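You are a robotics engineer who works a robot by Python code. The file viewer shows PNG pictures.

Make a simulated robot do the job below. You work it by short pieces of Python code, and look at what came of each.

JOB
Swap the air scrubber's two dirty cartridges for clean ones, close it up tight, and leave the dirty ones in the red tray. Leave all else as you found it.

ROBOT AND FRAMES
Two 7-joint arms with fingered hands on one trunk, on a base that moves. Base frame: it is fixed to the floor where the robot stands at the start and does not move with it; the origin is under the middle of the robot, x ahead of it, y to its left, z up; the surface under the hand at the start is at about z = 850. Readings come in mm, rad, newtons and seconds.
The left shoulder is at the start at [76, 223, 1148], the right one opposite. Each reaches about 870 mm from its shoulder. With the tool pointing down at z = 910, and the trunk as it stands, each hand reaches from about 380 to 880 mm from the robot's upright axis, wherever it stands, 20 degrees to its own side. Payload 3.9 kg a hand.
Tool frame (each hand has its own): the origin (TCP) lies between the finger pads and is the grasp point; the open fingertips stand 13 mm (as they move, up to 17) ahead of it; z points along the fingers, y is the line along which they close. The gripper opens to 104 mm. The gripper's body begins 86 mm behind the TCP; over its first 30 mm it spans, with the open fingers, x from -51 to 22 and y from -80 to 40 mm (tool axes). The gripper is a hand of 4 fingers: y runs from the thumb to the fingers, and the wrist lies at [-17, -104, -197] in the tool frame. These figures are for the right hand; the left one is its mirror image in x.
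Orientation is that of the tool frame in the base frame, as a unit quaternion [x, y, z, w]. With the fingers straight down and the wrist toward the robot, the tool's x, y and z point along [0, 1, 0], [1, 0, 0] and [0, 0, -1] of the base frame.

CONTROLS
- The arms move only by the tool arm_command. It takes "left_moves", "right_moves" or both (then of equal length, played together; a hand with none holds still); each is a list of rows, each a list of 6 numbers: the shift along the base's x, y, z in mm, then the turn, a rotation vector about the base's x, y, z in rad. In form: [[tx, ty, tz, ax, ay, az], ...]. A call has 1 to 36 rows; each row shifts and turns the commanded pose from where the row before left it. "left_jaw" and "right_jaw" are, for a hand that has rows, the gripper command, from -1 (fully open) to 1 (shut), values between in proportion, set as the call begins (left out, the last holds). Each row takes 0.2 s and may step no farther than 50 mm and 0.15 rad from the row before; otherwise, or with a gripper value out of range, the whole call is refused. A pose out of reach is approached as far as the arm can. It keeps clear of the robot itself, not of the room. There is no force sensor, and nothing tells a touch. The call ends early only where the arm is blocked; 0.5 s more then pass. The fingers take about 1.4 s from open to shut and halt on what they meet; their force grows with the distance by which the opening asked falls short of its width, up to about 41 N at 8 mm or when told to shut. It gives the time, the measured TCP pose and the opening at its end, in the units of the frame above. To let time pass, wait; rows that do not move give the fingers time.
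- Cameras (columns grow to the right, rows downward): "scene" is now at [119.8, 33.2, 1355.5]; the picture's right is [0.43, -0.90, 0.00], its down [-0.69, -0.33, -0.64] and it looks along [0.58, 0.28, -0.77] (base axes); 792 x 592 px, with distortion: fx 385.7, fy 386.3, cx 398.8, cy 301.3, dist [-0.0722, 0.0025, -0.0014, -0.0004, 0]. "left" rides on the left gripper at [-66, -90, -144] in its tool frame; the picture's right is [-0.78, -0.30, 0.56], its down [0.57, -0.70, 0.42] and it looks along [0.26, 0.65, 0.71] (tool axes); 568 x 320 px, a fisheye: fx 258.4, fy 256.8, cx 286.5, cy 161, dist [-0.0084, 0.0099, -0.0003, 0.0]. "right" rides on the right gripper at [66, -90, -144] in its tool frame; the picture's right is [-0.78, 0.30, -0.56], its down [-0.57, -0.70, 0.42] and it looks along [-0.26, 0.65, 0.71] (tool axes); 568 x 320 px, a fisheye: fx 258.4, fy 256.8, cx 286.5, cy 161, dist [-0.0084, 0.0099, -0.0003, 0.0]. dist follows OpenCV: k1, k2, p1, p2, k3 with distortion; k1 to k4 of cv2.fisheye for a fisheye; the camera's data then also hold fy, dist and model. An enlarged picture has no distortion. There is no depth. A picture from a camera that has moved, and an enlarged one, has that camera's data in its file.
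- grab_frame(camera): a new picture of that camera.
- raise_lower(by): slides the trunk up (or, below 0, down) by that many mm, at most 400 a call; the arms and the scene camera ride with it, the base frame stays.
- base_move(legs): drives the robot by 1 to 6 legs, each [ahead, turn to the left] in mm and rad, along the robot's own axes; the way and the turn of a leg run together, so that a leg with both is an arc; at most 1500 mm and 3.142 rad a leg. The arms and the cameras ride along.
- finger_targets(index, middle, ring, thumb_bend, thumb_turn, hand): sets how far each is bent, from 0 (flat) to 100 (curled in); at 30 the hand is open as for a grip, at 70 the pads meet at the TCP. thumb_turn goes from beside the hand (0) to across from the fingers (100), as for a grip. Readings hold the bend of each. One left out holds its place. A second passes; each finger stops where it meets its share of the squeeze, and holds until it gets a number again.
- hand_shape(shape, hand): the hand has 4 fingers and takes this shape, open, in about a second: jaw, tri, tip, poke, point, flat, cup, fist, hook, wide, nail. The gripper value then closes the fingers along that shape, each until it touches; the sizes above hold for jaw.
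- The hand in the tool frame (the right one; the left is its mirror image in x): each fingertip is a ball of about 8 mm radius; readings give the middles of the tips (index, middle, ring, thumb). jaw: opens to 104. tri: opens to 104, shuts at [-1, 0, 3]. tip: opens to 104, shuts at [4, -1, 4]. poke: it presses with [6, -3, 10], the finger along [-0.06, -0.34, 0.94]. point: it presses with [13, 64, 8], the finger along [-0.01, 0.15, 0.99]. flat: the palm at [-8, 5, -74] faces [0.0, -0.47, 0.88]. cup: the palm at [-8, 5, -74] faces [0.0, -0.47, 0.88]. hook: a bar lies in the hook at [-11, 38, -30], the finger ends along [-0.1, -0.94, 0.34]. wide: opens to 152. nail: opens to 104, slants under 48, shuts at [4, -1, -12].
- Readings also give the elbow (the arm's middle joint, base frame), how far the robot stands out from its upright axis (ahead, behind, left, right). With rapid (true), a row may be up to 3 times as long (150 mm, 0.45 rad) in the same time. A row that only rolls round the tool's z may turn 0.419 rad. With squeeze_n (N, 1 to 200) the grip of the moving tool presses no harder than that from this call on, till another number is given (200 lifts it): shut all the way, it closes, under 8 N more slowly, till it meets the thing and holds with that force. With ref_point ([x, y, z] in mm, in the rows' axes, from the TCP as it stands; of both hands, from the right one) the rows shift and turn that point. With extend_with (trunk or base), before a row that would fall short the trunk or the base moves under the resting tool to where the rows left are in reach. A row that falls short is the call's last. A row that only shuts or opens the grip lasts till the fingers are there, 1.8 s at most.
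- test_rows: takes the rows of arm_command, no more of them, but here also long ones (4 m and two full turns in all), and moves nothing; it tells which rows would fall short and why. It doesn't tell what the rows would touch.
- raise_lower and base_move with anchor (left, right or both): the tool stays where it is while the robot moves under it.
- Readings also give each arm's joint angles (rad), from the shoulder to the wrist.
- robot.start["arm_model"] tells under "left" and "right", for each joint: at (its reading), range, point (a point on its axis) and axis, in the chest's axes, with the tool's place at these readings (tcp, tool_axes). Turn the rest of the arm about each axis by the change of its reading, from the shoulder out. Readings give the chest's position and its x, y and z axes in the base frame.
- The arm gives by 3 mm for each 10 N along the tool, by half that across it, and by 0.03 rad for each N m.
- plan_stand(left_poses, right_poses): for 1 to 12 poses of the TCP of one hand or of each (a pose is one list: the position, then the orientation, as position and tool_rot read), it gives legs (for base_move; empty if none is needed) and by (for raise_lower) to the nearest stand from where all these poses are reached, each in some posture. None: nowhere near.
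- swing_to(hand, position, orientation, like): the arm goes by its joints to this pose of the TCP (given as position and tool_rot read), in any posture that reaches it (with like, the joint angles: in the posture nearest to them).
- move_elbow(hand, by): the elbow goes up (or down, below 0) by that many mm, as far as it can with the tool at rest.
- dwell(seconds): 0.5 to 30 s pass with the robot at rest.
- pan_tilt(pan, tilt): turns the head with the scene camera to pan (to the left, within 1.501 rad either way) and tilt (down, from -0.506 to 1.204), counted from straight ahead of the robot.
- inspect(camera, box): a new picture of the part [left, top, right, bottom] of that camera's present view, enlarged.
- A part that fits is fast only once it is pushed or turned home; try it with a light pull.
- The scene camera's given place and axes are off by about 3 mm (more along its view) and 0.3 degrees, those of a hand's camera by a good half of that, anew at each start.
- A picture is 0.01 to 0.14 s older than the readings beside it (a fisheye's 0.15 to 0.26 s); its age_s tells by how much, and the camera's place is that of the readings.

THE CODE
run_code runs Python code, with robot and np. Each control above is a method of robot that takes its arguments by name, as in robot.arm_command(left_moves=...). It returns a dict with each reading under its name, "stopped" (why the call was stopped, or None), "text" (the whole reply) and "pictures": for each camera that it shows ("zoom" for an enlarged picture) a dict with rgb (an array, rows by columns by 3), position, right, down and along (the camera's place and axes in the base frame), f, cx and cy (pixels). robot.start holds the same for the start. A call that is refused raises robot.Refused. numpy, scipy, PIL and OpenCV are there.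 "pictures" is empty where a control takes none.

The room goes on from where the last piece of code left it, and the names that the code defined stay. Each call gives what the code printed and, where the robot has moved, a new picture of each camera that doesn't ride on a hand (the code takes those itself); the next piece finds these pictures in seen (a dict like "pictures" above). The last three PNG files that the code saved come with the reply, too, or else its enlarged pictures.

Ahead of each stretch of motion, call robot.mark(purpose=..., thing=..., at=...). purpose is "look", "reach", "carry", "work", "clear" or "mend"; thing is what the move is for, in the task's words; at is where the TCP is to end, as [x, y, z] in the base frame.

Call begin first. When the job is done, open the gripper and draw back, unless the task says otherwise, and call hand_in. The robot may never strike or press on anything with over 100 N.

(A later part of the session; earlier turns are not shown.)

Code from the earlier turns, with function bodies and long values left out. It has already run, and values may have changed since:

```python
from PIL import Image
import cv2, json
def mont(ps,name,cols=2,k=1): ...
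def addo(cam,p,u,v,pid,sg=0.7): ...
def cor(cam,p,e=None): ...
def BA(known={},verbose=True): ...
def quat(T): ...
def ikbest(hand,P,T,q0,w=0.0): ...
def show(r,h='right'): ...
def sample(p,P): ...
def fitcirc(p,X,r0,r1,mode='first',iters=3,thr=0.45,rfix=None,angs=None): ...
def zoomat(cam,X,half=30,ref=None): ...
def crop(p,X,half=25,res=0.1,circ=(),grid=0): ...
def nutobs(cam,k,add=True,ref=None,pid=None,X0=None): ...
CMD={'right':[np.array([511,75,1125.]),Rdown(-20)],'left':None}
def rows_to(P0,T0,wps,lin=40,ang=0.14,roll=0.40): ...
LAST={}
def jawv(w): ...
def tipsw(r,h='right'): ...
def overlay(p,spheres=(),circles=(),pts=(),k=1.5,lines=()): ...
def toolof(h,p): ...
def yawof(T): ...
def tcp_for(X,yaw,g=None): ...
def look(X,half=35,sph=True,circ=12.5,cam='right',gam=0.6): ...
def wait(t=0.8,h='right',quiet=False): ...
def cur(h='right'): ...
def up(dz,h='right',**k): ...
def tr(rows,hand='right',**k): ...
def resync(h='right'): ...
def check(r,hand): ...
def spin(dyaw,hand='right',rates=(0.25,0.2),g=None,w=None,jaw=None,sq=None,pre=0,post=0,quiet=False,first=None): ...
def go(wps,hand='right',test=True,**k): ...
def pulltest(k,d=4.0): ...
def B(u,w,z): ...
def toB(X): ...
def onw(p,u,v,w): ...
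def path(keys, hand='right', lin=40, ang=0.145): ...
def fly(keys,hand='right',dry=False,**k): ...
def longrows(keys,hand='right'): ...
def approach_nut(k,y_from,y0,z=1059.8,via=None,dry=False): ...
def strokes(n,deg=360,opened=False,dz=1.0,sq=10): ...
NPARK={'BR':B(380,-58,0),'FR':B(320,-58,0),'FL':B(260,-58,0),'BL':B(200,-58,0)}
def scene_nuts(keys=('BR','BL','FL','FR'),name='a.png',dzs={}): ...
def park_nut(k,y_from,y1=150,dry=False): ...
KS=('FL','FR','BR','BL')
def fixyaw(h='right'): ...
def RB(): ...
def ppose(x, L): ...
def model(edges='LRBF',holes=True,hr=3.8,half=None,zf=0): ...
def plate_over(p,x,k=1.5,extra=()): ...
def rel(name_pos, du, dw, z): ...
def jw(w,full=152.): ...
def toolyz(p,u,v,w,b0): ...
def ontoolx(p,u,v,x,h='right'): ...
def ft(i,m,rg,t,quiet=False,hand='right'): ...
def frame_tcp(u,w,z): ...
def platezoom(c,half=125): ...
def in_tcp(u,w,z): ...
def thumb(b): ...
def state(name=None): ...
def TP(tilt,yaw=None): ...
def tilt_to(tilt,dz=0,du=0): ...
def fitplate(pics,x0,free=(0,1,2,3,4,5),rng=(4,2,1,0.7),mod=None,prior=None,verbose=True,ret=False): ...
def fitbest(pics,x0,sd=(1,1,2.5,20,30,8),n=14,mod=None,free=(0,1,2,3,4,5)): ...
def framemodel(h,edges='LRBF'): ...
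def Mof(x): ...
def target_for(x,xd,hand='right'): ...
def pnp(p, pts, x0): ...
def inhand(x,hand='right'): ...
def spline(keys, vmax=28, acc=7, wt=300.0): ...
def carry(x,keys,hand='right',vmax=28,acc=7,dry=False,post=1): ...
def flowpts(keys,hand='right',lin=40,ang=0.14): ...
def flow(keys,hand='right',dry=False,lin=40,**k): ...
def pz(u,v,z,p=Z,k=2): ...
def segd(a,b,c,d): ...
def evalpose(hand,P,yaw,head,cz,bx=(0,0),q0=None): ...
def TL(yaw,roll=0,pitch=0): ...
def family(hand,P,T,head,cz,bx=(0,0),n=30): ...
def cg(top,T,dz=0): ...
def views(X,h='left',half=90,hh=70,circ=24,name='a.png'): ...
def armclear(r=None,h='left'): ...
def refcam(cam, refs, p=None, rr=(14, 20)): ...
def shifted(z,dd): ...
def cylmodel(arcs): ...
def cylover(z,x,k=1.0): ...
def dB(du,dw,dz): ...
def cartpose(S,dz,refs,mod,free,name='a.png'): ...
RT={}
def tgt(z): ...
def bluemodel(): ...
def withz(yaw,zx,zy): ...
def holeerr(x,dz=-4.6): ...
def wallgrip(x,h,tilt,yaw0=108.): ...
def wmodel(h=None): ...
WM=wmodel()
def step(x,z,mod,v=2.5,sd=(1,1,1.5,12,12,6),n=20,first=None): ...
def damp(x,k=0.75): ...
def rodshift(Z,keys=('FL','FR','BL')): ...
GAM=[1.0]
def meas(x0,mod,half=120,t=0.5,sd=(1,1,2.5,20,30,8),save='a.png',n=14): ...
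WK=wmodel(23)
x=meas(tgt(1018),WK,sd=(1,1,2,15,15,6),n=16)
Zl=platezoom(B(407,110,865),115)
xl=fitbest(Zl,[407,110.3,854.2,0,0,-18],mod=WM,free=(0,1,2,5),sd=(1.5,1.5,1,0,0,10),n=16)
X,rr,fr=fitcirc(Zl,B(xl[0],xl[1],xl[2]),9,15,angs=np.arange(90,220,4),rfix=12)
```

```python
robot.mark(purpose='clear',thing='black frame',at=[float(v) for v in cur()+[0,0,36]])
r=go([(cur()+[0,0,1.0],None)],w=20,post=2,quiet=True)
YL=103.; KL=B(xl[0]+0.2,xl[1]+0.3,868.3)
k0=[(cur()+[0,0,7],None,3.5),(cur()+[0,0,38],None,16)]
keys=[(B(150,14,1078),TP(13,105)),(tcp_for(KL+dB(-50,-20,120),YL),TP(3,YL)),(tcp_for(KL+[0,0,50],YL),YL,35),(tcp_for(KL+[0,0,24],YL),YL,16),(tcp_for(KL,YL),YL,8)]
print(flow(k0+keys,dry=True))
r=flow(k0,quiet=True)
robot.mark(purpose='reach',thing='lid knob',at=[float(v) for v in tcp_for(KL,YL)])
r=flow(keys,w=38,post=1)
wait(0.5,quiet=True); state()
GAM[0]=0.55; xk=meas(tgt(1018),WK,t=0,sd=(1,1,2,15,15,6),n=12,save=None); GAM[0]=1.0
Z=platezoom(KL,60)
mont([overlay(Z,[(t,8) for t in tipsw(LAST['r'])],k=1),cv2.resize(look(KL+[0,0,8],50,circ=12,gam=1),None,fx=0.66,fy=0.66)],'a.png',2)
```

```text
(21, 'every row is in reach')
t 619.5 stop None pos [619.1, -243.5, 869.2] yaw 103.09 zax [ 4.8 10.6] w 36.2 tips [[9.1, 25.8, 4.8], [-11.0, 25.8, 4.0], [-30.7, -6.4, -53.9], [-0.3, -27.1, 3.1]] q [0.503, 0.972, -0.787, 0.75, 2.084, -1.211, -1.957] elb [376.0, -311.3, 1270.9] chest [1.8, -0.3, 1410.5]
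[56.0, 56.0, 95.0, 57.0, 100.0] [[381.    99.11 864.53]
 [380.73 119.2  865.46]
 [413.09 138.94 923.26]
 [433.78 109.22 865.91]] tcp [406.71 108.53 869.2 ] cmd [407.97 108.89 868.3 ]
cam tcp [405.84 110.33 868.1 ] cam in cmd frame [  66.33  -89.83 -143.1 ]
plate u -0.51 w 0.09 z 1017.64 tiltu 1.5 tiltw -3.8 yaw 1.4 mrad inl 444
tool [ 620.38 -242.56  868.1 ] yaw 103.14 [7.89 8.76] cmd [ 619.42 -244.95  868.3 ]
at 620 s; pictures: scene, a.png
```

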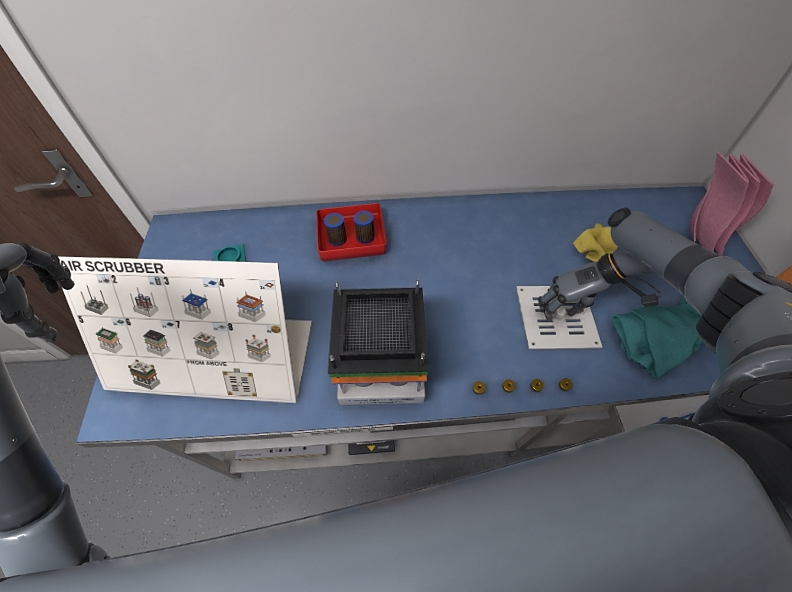

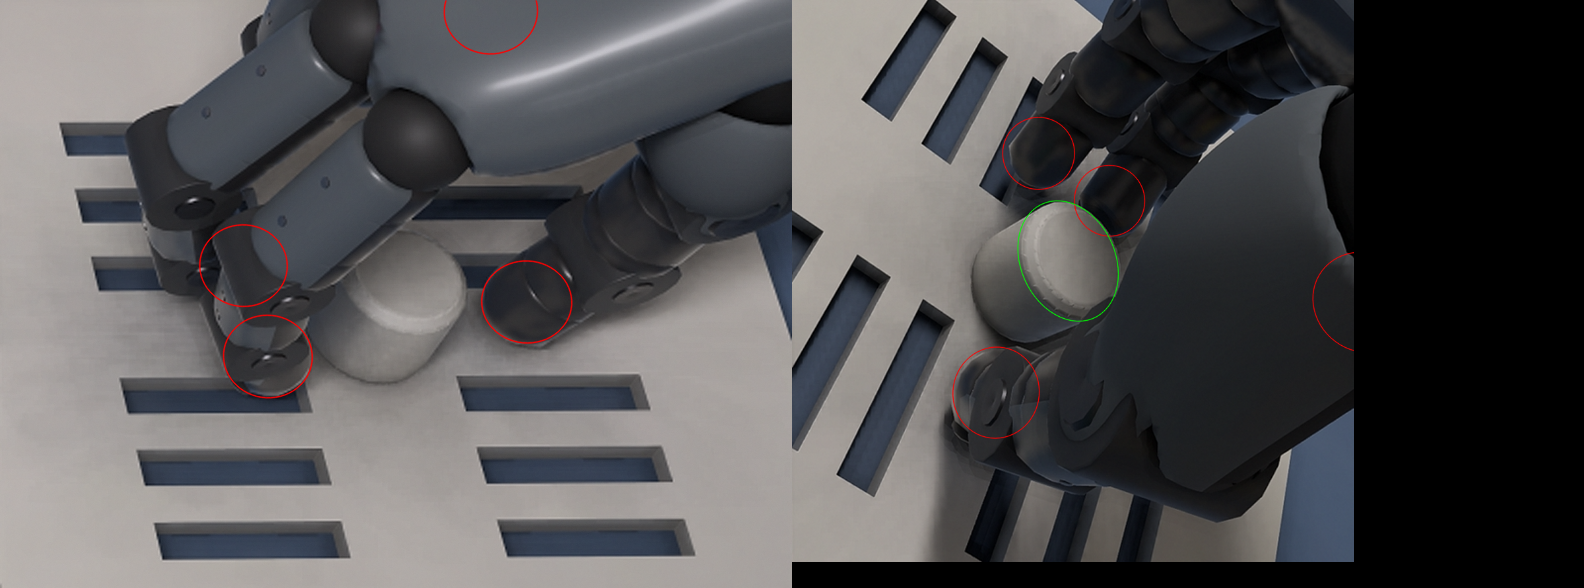

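```python
r=go([],jaw=1,sq=22,post=4,quiet=True); print(r['right_gripper_width'],r['right_fingertips'])
x=xl.copy()
robot.mark(purpose='carry',thing='lid onto the rods',at=[float(v) for v in target_for(x,tgt(1045.5))[0]])
keys=[[407,110,864,0,0,-18],[385,100,960,0,0,-14],[260,62,1072,0,0,-6],[150,32,1090,0,0,0],[40,8,1088,0,0,0],[0,0.3,1083,0,0,0.7],tgt(1072)]
print(carry(x,keys,dry=True,vmax=36))
r=carry(x,keys,vmax=36)
x=meas(tgt(1071),WM,sd=(2,2,2.5,25,25,25),n=40); holeerr(x); print(LAST['r']['right_fingertips'])
```

```text
16.1 [[7.9, 14.6, 4.0], [-10.4, 14.9, 4.2], [-29.4, -5.7, -62.3], [-1.3, -17.3, 2.2]]
(21, 'every row is in reach')
plate u -0.89 w 0.45 z 1071.86 tiltu 19.8 tiltw -12.1 yaw 5.6 mrad inl 444
FL [-0.17 -0.02  7.66]  FR [-0.33  0.65  9.41]  BR [-1.23  0.48 12.26]  BL [-1.   -0.16 10.51]
[[7.9, 14.6, 4.0], [-10.5, 14.9, 3.0], [-30.1, -3.8, -65.3], [0.4, -16.2, 1.6]]
at 627 s; pictures: scene, a.png
```

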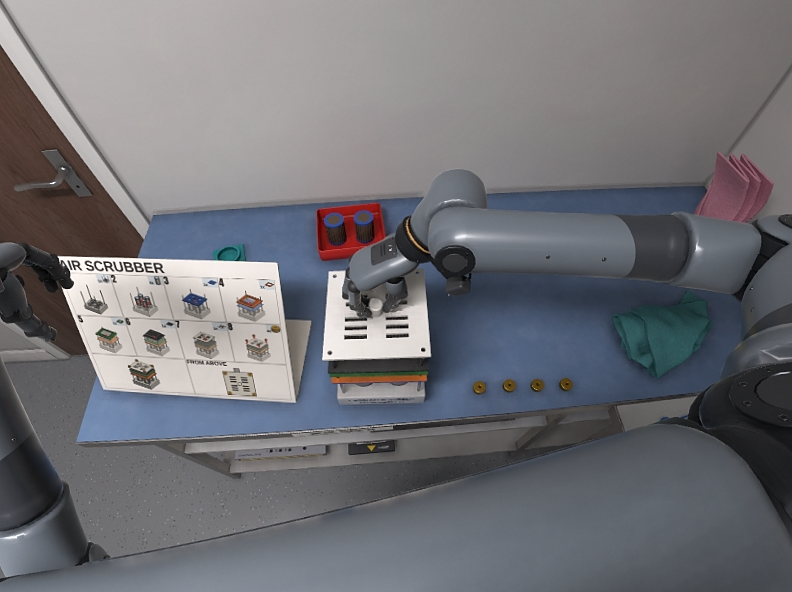

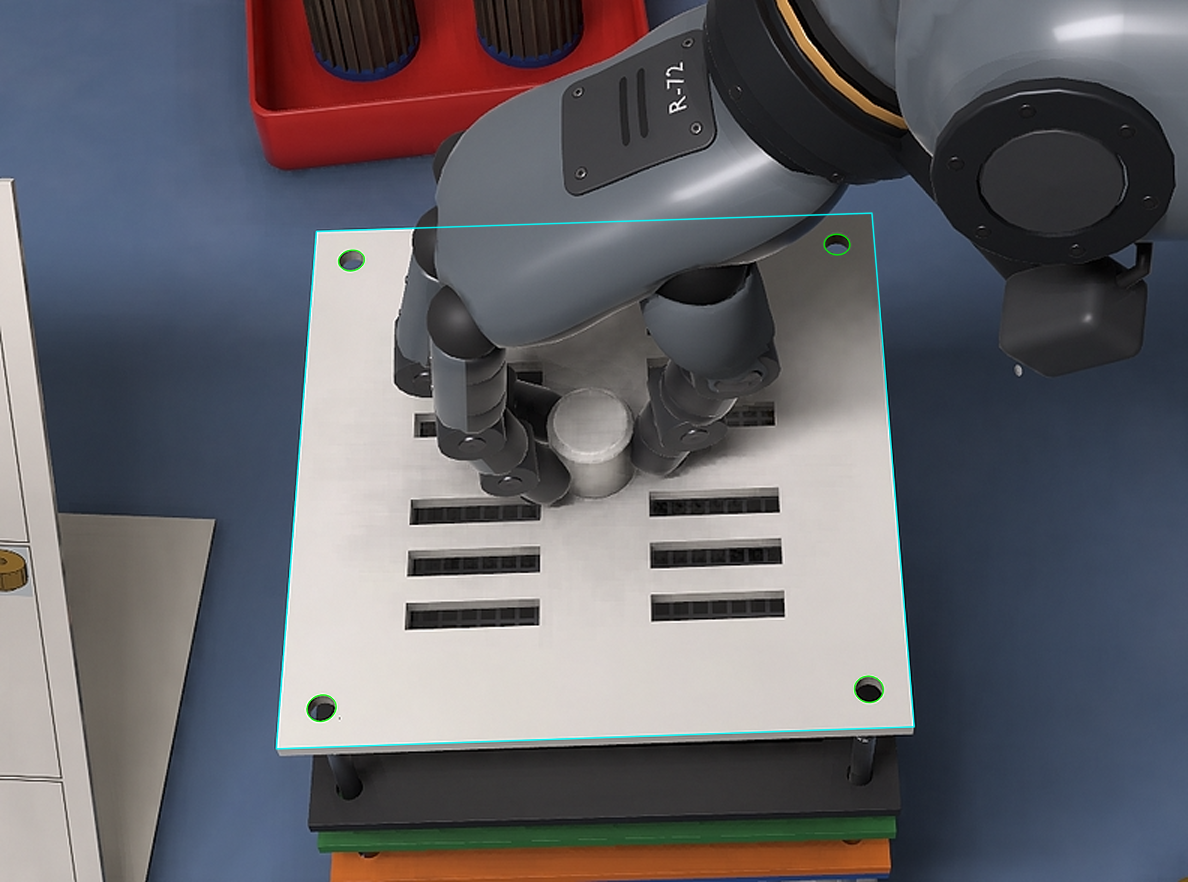

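```python
x=step(damp(x,0.9),1064,WM,n=24)
```

```text
plate u 0.71 w 0.41 z 1063.97 tiltu 1.8 tiltw -2.9 yaw 6.2 mrad inl 436
FL [ 1.42 -0.2   1.74]  FR [1.26 0.56 2.15]  BR [0.31 0.42 2.41]  BL [ 0.53 -0.32  1.99]
at 629 s; pictures: scene, a.png
```

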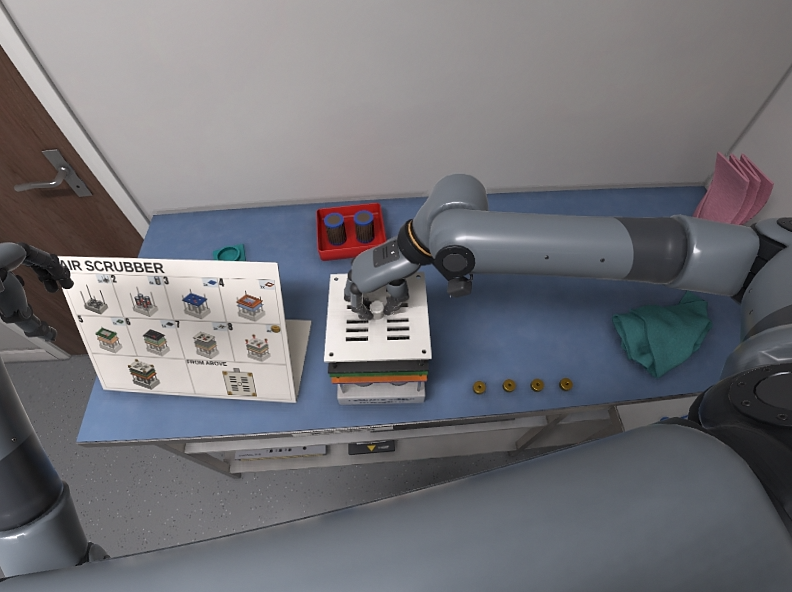

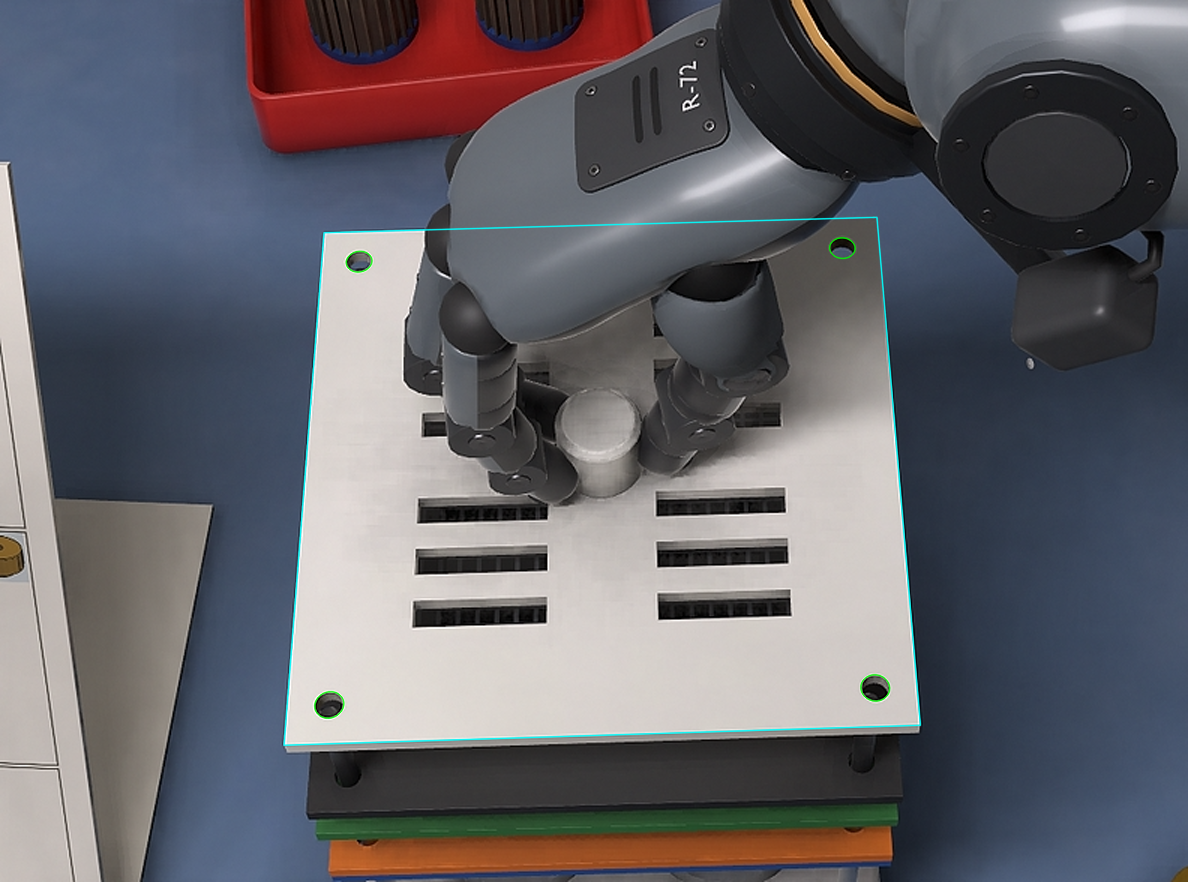

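```python
robot.mark(purpose='work',thing='lid down the rods',at=[float(v) for v in target_for(x,tgt(1045.5))[0]])
y=x.copy(); y[0]=-0.1+(x[0]+0.1)*0.7
x=step(y,1054.5,WM,first=1063.5,n=20)
x=x-rodshift(LAST['Z'],KS); holeerr(x)
```

```text
plate u -0.28 w 0.15 z 1054.89 tiltu 1.5 tiltw -5.6 yaw 10.6 mrad inl 434
FL [ 0.76 -0.78 -7.51]  FR [ 0.6   0.62 -6.71]  BR [-0.99  0.48 -6.5 ]  BL [-0.77 -0.9  -7.3 ]
rod shift [[-0.14, 0.19], [-0.11, 0.03], [-0.21, 0.14], [-0.06, 0.3]]
FL [ 0.89 -0.94 -7.51]  FR [ 0.73  0.45 -6.71]  BR [-0.87  0.31 -6.5 ]  BL [-0.64 -1.07 -7.3 ]
at 631 s; pictures: scene, a.png
```

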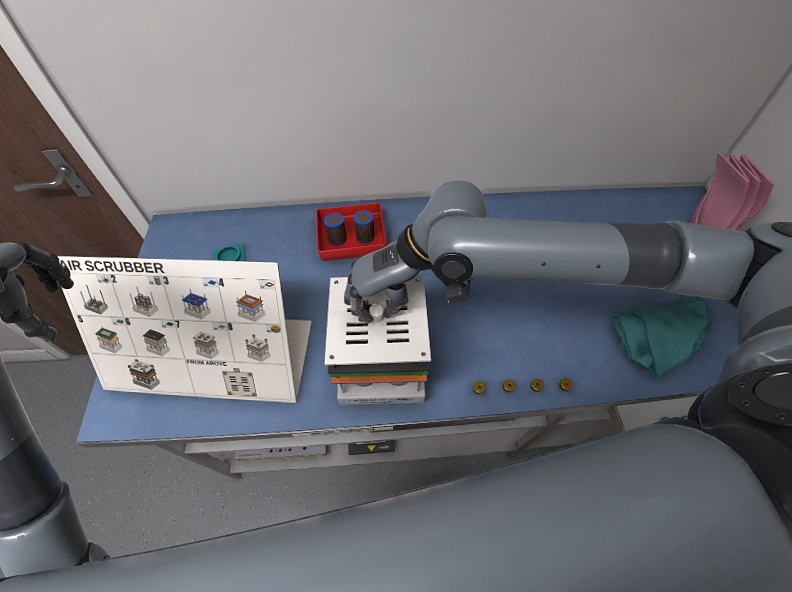

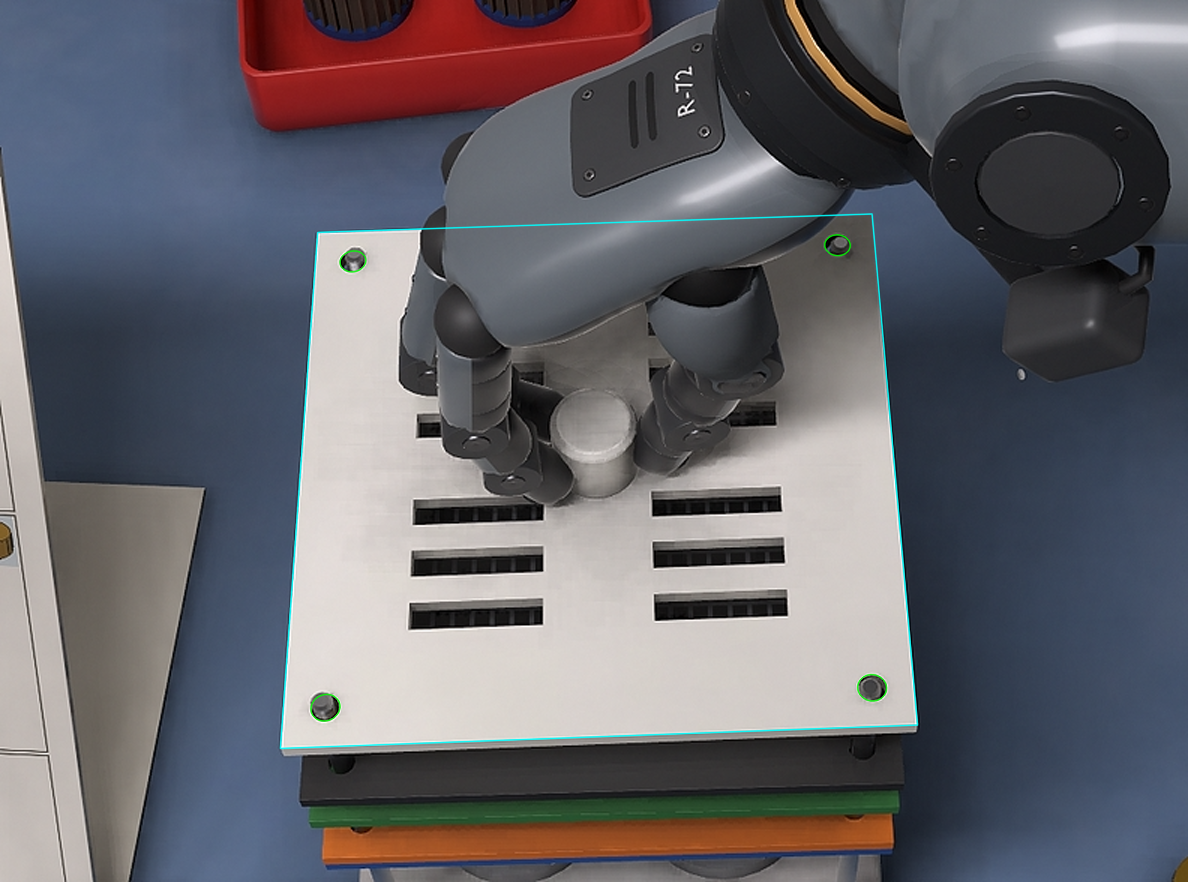

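```python
y=x.copy(); y[5]+=1.5
go([(*target_for(y,tgt(1054.6)),50),(*target_for(y,tgt(1054.2)),50),(*target_for(y,tgt(1048.5)),2.0)],post=1)
x=meas(tgt(1049),WM,sd=(1,1,3,20,25,8),n=24); holeerr(x)
```

```text
t 632.0 stop None pos [425.8, 130.0, 1063.4] yaw 103.09 zax [-12.4  20.7] w 15.6 tips [[7.9, 14.6, 4.0], [-10.5, 14.9, 3.0], [-30.1, -3.8, -65.3], [0.4, -16.2, 1.6]] q [0.696, 1.1, -1.073, 2.203, 1.258, -0.808, -0.239] elb [399.3, -312.6, 1314.5] chest [0.6, 0.2, 1409.7]
plate u 0.10 w 0.84 z 1049.21 tiltu 0.7 tiltw -36.7 yaw 2.1 mrad inl 412
FL [  0.71   0.51 -15.37]  FR [  0.46   0.68 -10.1 ]  BR [  0.09   0.54 -10.  ]  BL [  0.41   0.4  -15.28]
at 633 s; pictures: scene, a.png
```

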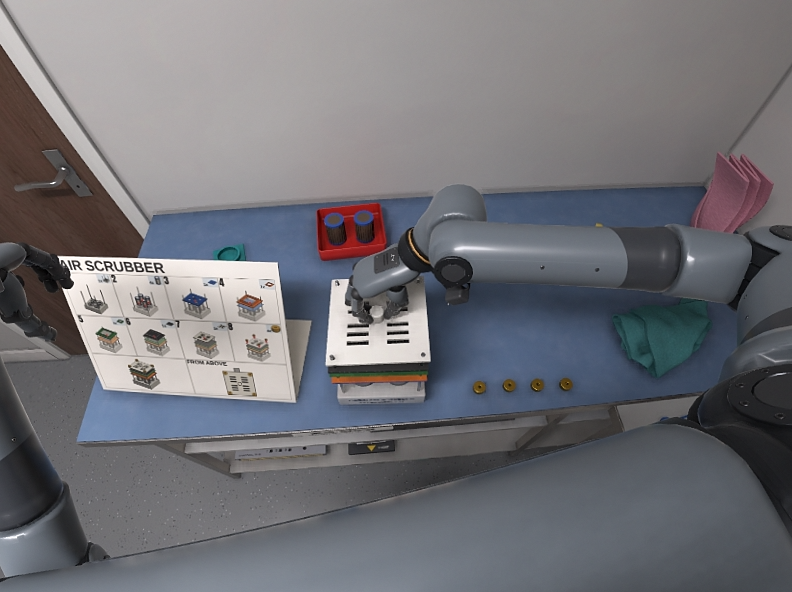

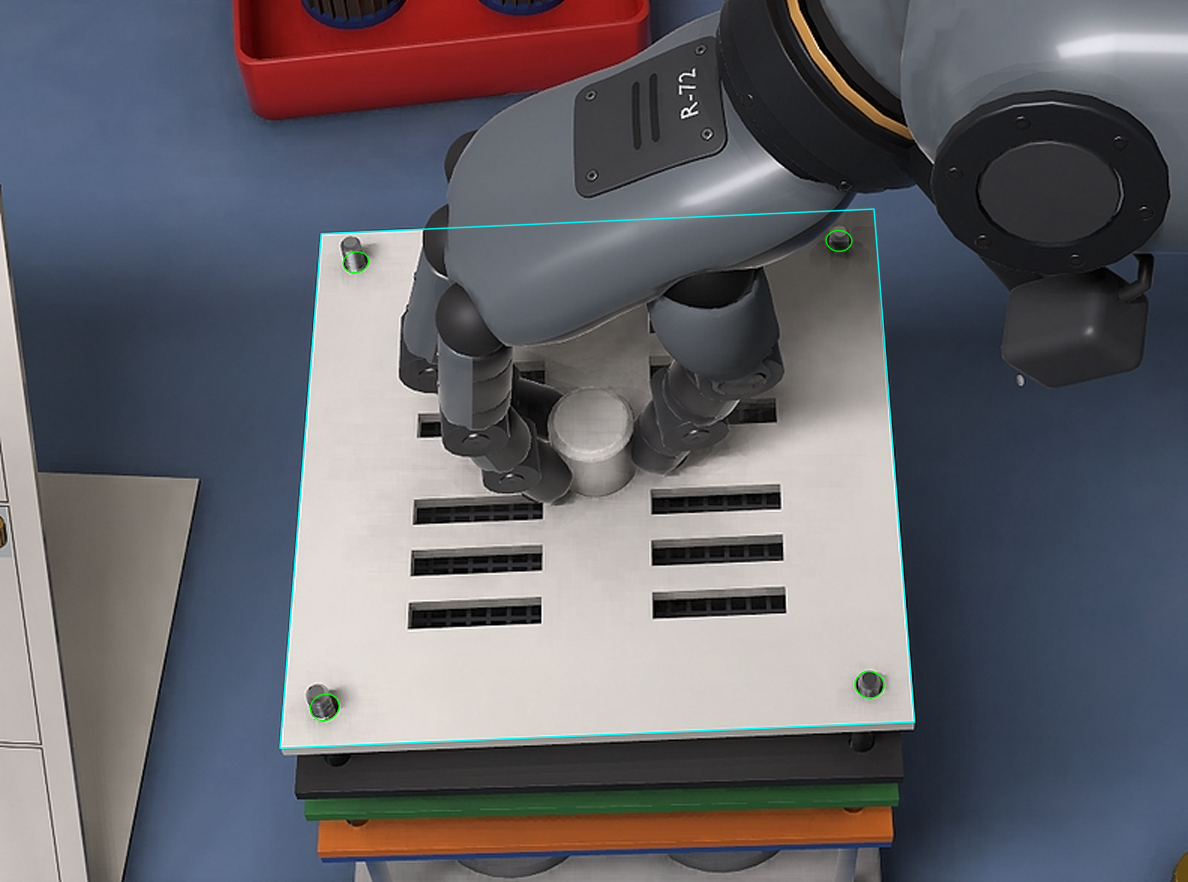

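```python
d=rodshift(LAST['Z'],KS); y=x-d; holeerr(y)
e=tgt(0)[:2]-y[:2]; print(e)
robot.mark(purpose='mend',thing='lid caught on the rods',at=[float(v) for v in cur()+dB(e[0],e[1],0)])
go([(cur()+dB(e[0]*0.8,e[1]*1.2,0.3),None)],post=2)
x=meas(tgt(1049),WM,sd=(1,1,3,20,25,8),n=24); x=x-rodshift(LAST['Z'],KS); holeerr(x)
```

```text
rod shift [[-0.18, 0.1], [0.04, -0.04], [-0.12, 0.09], [-0.1, 0.16]]
FL [  0.8    0.43 -15.37]  FR [  0.55   0.6  -10.1 ]  BR [  0.19   0.46 -10.  ]  BL [  0.5    0.31 -15.28]
[-0.29 -0.45]
t 633.2 stop None pos [425.7, 129.8, 1062.6] yaw 102.98 zax [-12.9  24.7] w 15.6 tips [[7.9, 14.6, 4.0], [-10.5, 14.9, 3.0], [-30.1, -3.8, -65.3], [0.4, -16.2, 1.6]] q [0.693, 1.1, -1.073, 2.204, 1.255, -0.805, -0.239] elb [399.1, -315.3, 1315.5] chest [1.1, 0.2, 1409.7]
plate u -0.14 w 0.27 z 1048.50 tiltu 0.1 tiltw -8.4 yaw 8.1 mrad inl 410
rod shift [[-0.18, 0.18], [0.12, 0.08], [-0.08, 0.18], [-0.07, 0.27]]
FL [  0.78  -0.66 -14.  ]  FR [  0.62   0.38 -12.8 ]  BR [ -0.62   0.24 -12.79]  BL [ -0.39  -0.78 -13.99]
at 634 s; pictures: scene, a.png
```

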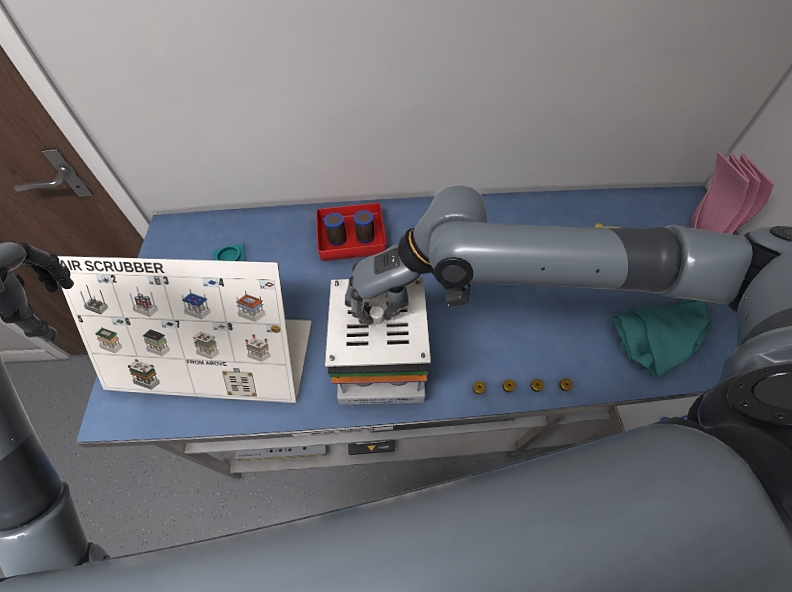

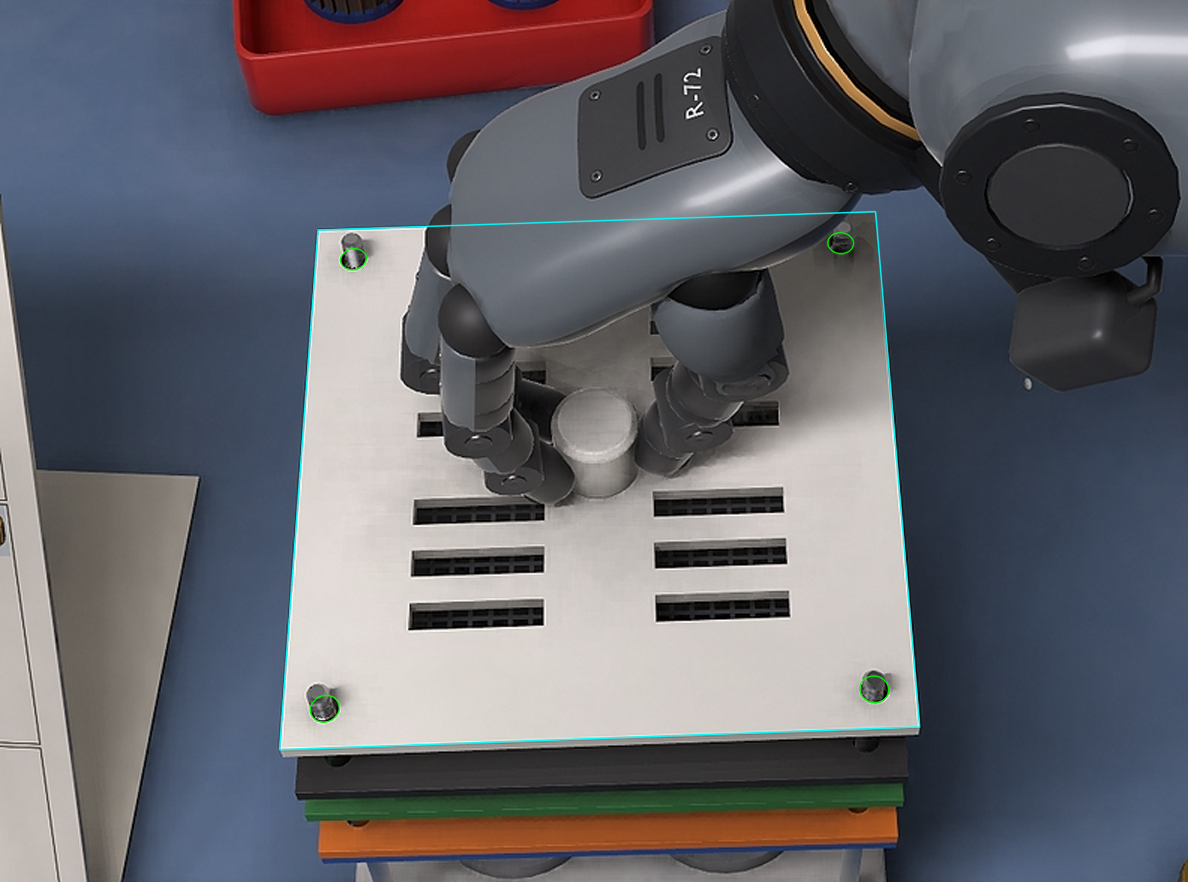

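```python
robot.mark(purpose='work',thing='lid down the rods',at=[float(v) for v in target_for(x,tgt(1045.5))[0]])
y=x.copy(); y[5]=4
go([(*target_for(y,tgt(1045.0)),1.8)],post=1,quiet=True)
robot.mark(purpose='clear',thing='lid knob',at=[float(v) for v in cur()+[0,0,30]])
go([],w=38,quiet=True)
x=meas(tgt(1045.5),WM,sd=(1,1,2,15,15,8),n=16); x=x-rodshift(LAST['Z'],KS); holeerr(x)
y0=yawof(CMD['right'][1])
def rng_test(k,pre=()):
    X=np.r_[RT[k][:2],1062.]; out=[]
    for sg in (-1,1):
        keys=[(None,y0)]+list(pre)+[(X+[0,0,25],y0),(X,y0)]; n0=len(longrows(keys))
        rows=longrows(keys)+[[0,0,0,0,0,sg*np.radians(15)]]*(36-n0)
        bad,t=tr(rows); out.append(y0+sg*15*((bad or 37)-1-n0)); out.append(t.split('(')[1][:45] if bad else '')
    print(k,out)
for k in KS: rng_test(k)
```

```text
plate u -0.33 w 0.26 z 1045.86 tiltu 2.0 tiltw 0.1 yaw 5.9 mrad inl 411
rod shift [[-0.06, 0.15], [0.2, 0.03], [0.04, 0.15], [-0.02, 0.31]]
FL [  0.3   -0.49 -16.18]  FR [  0.14   0.23 -16.2 ]  BR [ -0.77   0.09 -15.91]  BL [ -0.55  -0.61 -15.89]
FL [-32.32567088343731, 'row 12: joint 6, 7 at its end ', 312.6743291165627, 'row 17: joint 7 at its end ']
FR [57.67432911656269, 'row 6: joint 3, 4 at its end ', 342.6743291165627, "row 19: the arm would meet the robot's body; "]
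BR [-62.32567088343731, 'row 14: joint 6, 7 at its end ', 267.6743291165627, 'row 14: joint 7 at its end ']
BL [-62.32567088343731, 'row 14: joint 6, 7 at its end ', 267.6743291165627, 'row 14: joint 7 at its end ']
at 637 s; pictures: scene, a.png
```

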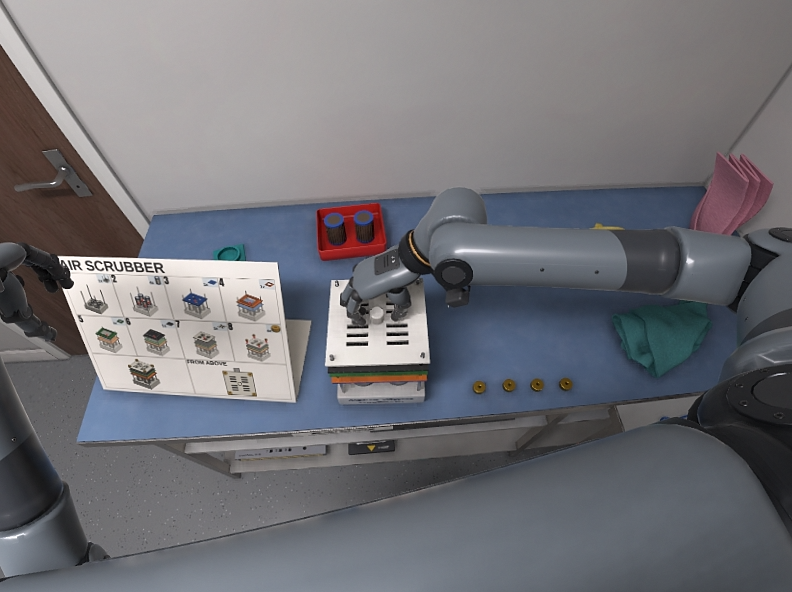

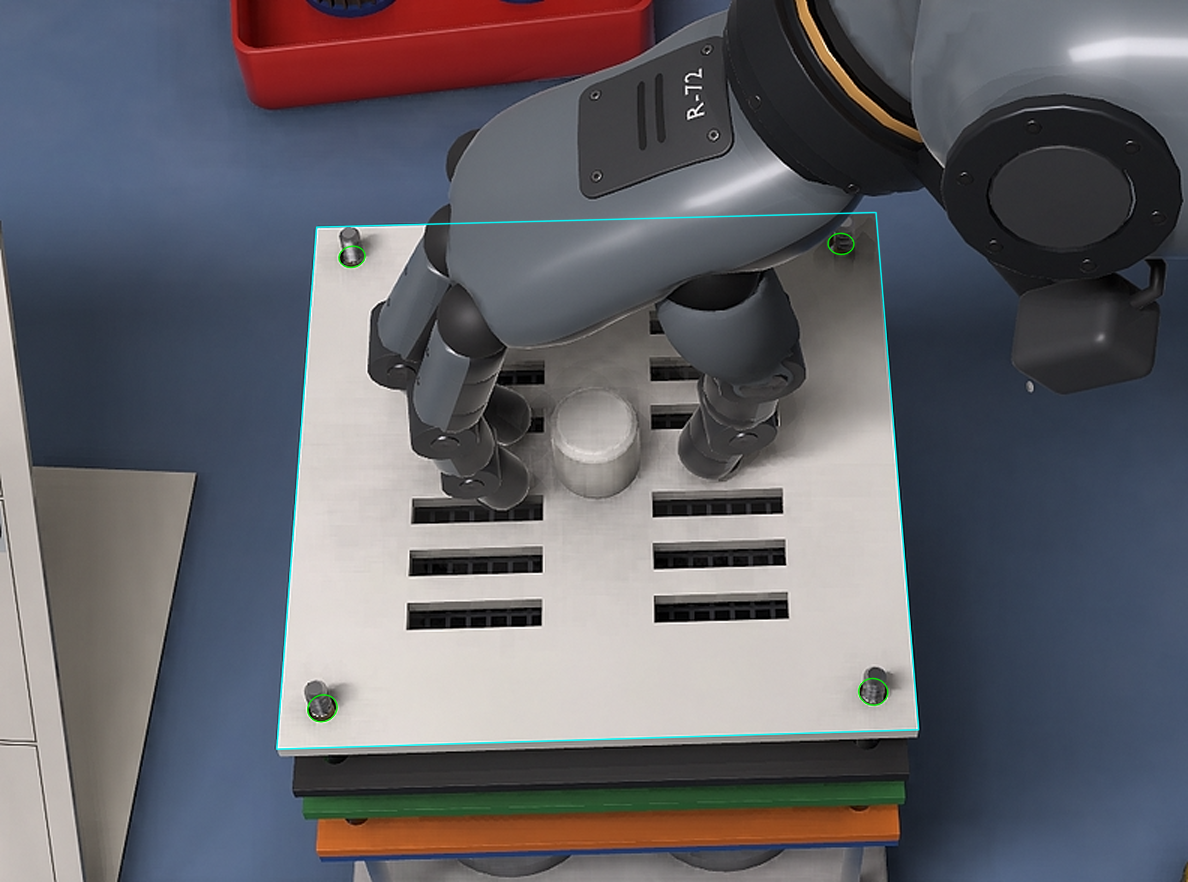

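```python
NB={}
for k,X0 in NPARK.items():
    X0=np.r_[X0[:2],864]; Zc=platezoom(X0,40); X,rr,fr=fitcirc(Zc,X0,9,15,angs=np.arange(-90,95,4),rfix=12.45); NB[k]=X; print(k,toB(X),fr)
def to_nut(k,first=None,dry=False,y1=150.):
    X=NB[k]; u=toB(X)[0]; y0=yawof(CMD['right'][1])
    keys=(first or [])+[(B(max(u-90,150),-35,1075),(y0+y1)/2 if abs(y0-y1)<170 else y1),(tcp_for(X+dB(-12,0,95),y1),y1),(tcp_for(X+[0,0,26],y1),y1,35),(tcp_for(np.r_[X[:2],862.3],y1),y1,9)]
    if dry: return flow(keys,dry=True)
    robot.mark(purpose='reach',thing='nut on the bench',at=[float(v) for v in tcp_for(np.r_[X[:2],862.3],y1)])
    return flow(keys,w=36,post=1)
f=[(cur()+[0,0,10],None,8),(cur()+dB(4,0,38),None,20),(B(90,-15,1100),115)]
print(to_nut('FL',f,dry=True))
r=to_nut('FL',f)
wait(0.5,quiet=True); state()
def nview(X,name='a.png',half=45):
    Z=platezoom(X,half); mont([overlay(Z,[(t,8) for t in tipsw(LAST['r'])],[(X,12.45)],k=1),cv2.resize(look(X,35,circ=12.45,gam=0.8),None,fx=0.66,fy=0.66)],name,2)
nview(NB['FL'])
```

```text
BR [380.26 -58.96 864.  ] 0.9574468085106383
FR [319.34 -58.09 864.  ] 0.9148936170212766
FL [198.45 -58.79 864.  ] 0.9361702127659575
BL [260.73 -56.88 864.  ] 0.9787234042553191
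(20, 'every row is in reach')
t 641.4 stop None pos [410.6, -78.0, 863.2] yaw 150.10 zax [ 2.9 10.9] w 34.4 tips [[8.9, 25.3, 4.7], [-11.7, 26.0, 3.2], [-30.3, -7.1, -53.7], [0.4, -27.7, 2.4]] q [0.435, 1.098, -1.133, 1.744, 1.73, -1.045, -1.785] elb [354.4, -346.1, 1282.8] chest [1.0, -0.1, 1410.9]
[56.0, 56.0, 95.0, 57.0, 100.0] [[189.96 -83.55 858.88]
 [174.07 -71.03 860.2 ]
 [183.1  -34.31 917.21]
 [219.11 -39.38 860.71]] tcp [200.23 -59.64 863.2 ] cmd [200.1  -59.34 862.3 ]
cam tcp [198.27 -60.3  861.85] cam in cmd frame [  67.35  -89.74 -142.9 ]
tool [409.44 -76.12 861.85] yaw 150.14 [ 1.55 12.43] cmd [410.76 -77.71 862.3 ]
at 642 s; pictures: scene, a.png
```

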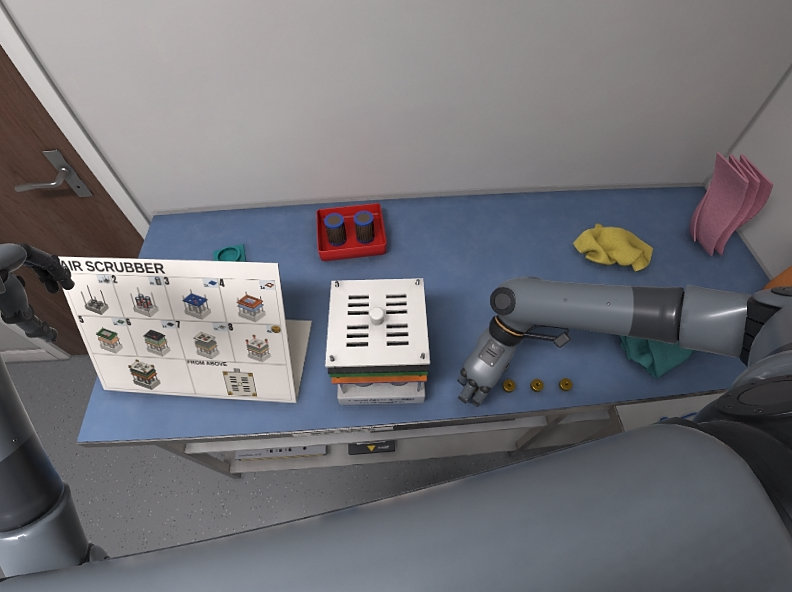

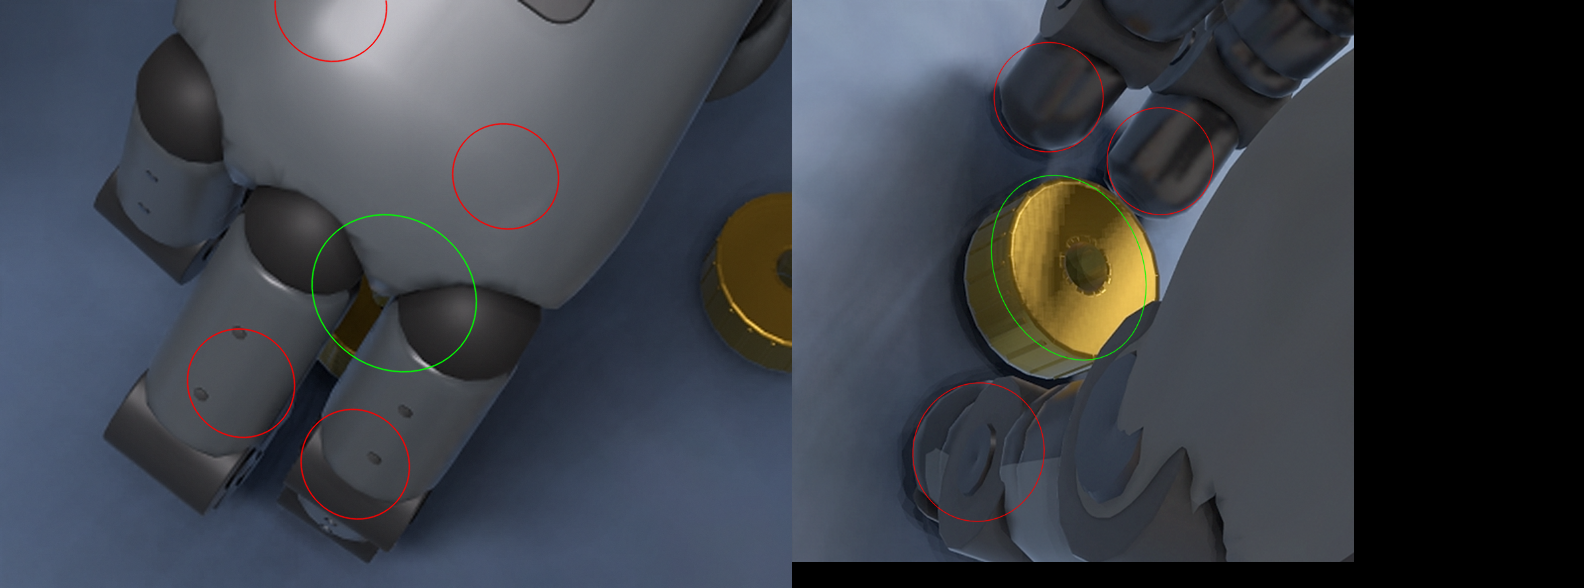

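```python
YN=112.
def nut_over(k,dry=False):
    X=NB[k]; R_=np.r_[RT[k][:2],1074.0]; b=toB(R_); u=toB(X)[0]; P=cur()
    keys=[(P+[0,0,8],None,8),(P+dB(-4,0,60),148,28),(B(max(u-90,150),(-58+b[1])/2,1070),130)]
    keys+=[(tcp_for(R_+dB(70,0,26),118),118)] if b[0]>0 else [(B(60,b[1]*0.95,1102),120),(tcp_for(R_+dB(30,0,26),114),114)]
    keys+=[(tcp_for(R_+[0,0,16],YN),YN,22),(tcp_for(R_,YN),YN,7)]
    if dry: return flow(keys,dry=True)
    robot.mark(purpose='carry',thing='nut to its rod',at=[float(v) for v in tcp_for(np.r_[RT[k][:2],1063.],YN)])
    return flow(keys,post=1)
r=go([],jaw=1,sq=15,post=3,quiet=True); print(r['right_gripper_width'],r['right_fingertips'])
print(nut_over('FL',dry=True)); r=nut_over('FL'); wait(0.5,quiet=True); state()
Xn=np.r_[RT['FL'][:2],1075.7]
Zs=platezoom(Xn-[0,0,10],30); Zh=cor('right',zoomat('right',Xn-[0,0,12],30))
mont([overlay(Zs,k=1,circles=[(Xn,12.45),(Xn,3.3),(RT['FL'],2)]),overlay(Zh,k=1,circles=[(Xn,12.45),(Xn-[0,0,14.5],12.45),(RT['FL'],2),(RT['FL']-[0,0,11.5],3.8)])],'a.png',2)
```

```text
13.5 [[8.3, 13.2, 5.4], [-10.6, 14.4, 3.9], [-30.3, -7.1, -53.7], [-0.2, -20.4, 3.9]]
(18, 'every row is in reach')
t 647.1 stop None pos [338.5, 183.8, 1073.6] yaw 112.01 zax [7.1 5.5] w 14.1 tips [[7.6, 13.6, 4.2], [-10.6, 14.4, 3.9], [-29.9, -4.6, -65.2], [0.2, -17.7, 3.5]] q [0.75, 0.88, -1.166, 2.262, 1.068, -0.944, -0.106] elb [409.8, -258.5, 1285.9] chest [0.1, -0.7, 1409.3]
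[66.0, 65.0, 100.0, 63.0, 100.0] [[ -82.94  -84.24 1069.51]
 [ -86.87  -66.46 1069.9 ]
 [ -71.22  -44.44 1139.02]
 [ -53.39  -71.54 1070.14]] tcp [ -70.84  -74.42 1073.7 ] cmd [ -71.28  -73.28 1074.  ]
cam tcp [ -74.3   -75.19 1072.77] cam in cmd frame [  68.75  -88.14 -142.6 ]
at 648 s; pictures: scene, a.png
```

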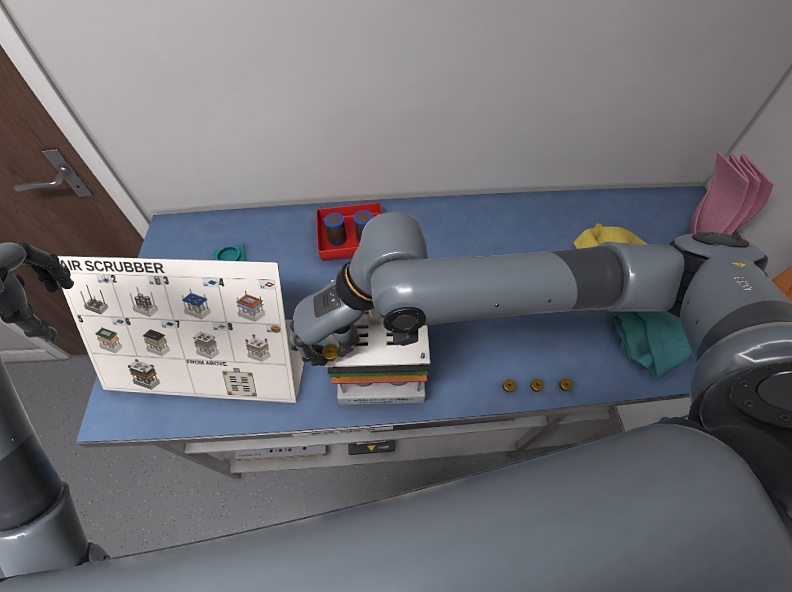

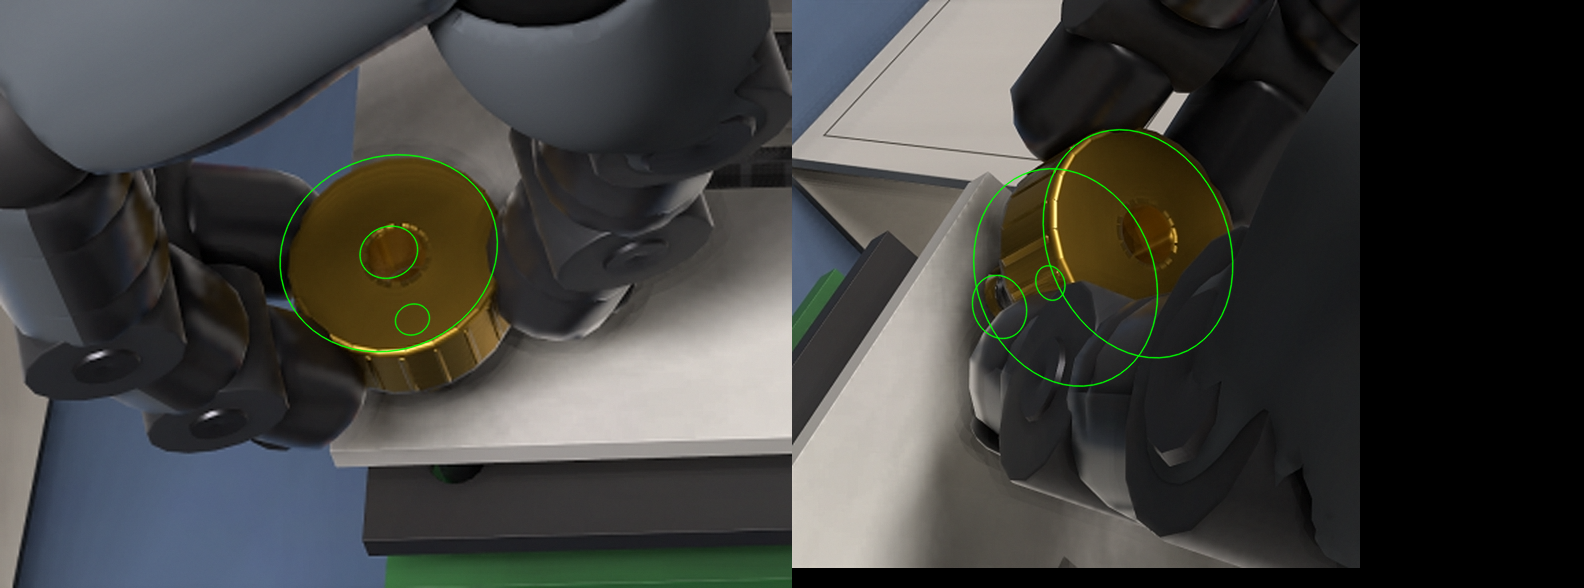

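```python
XL=np.array([-0.37,0.1,1045.8,0,0,5.9])
def camfix(ph):
    # shift of the hand camera from the lid's outline and slots
    Zw=cor('right',ph); return Zw
ph=robot.grab_frame(camera='right')['pictures']['right']
Zw=cor('right',zoomat('right',Xn-[0,0,25],95,ph))
Image.fromarray(plate_over(Zw,XL,k=2,extra=[(Xn,12.45)])).save('a.png')
X,rr,fr=fitcirc(Zs,Xn,10,15,rfix=12.45); print('scene',toB(X)-toB(Xn),fr)
X,rr,fr=fitcirc(Zs,Xn+dB(.8,-.2,0),10.5,14); print('scene',toB(X)-toB(Xn),rr,fr)
Image.fromarray(crop(Zs,Xn,20,0.05,[(X,rr)])).save('b.png')
```

```text
scene [ 1.02 -0.39  0.  ] 0.45555555555555555
scene [ 0.97 -0.06  0.  ] 12.135933471681351 0.8
at 648 s; pictures: a.png, b.png
```

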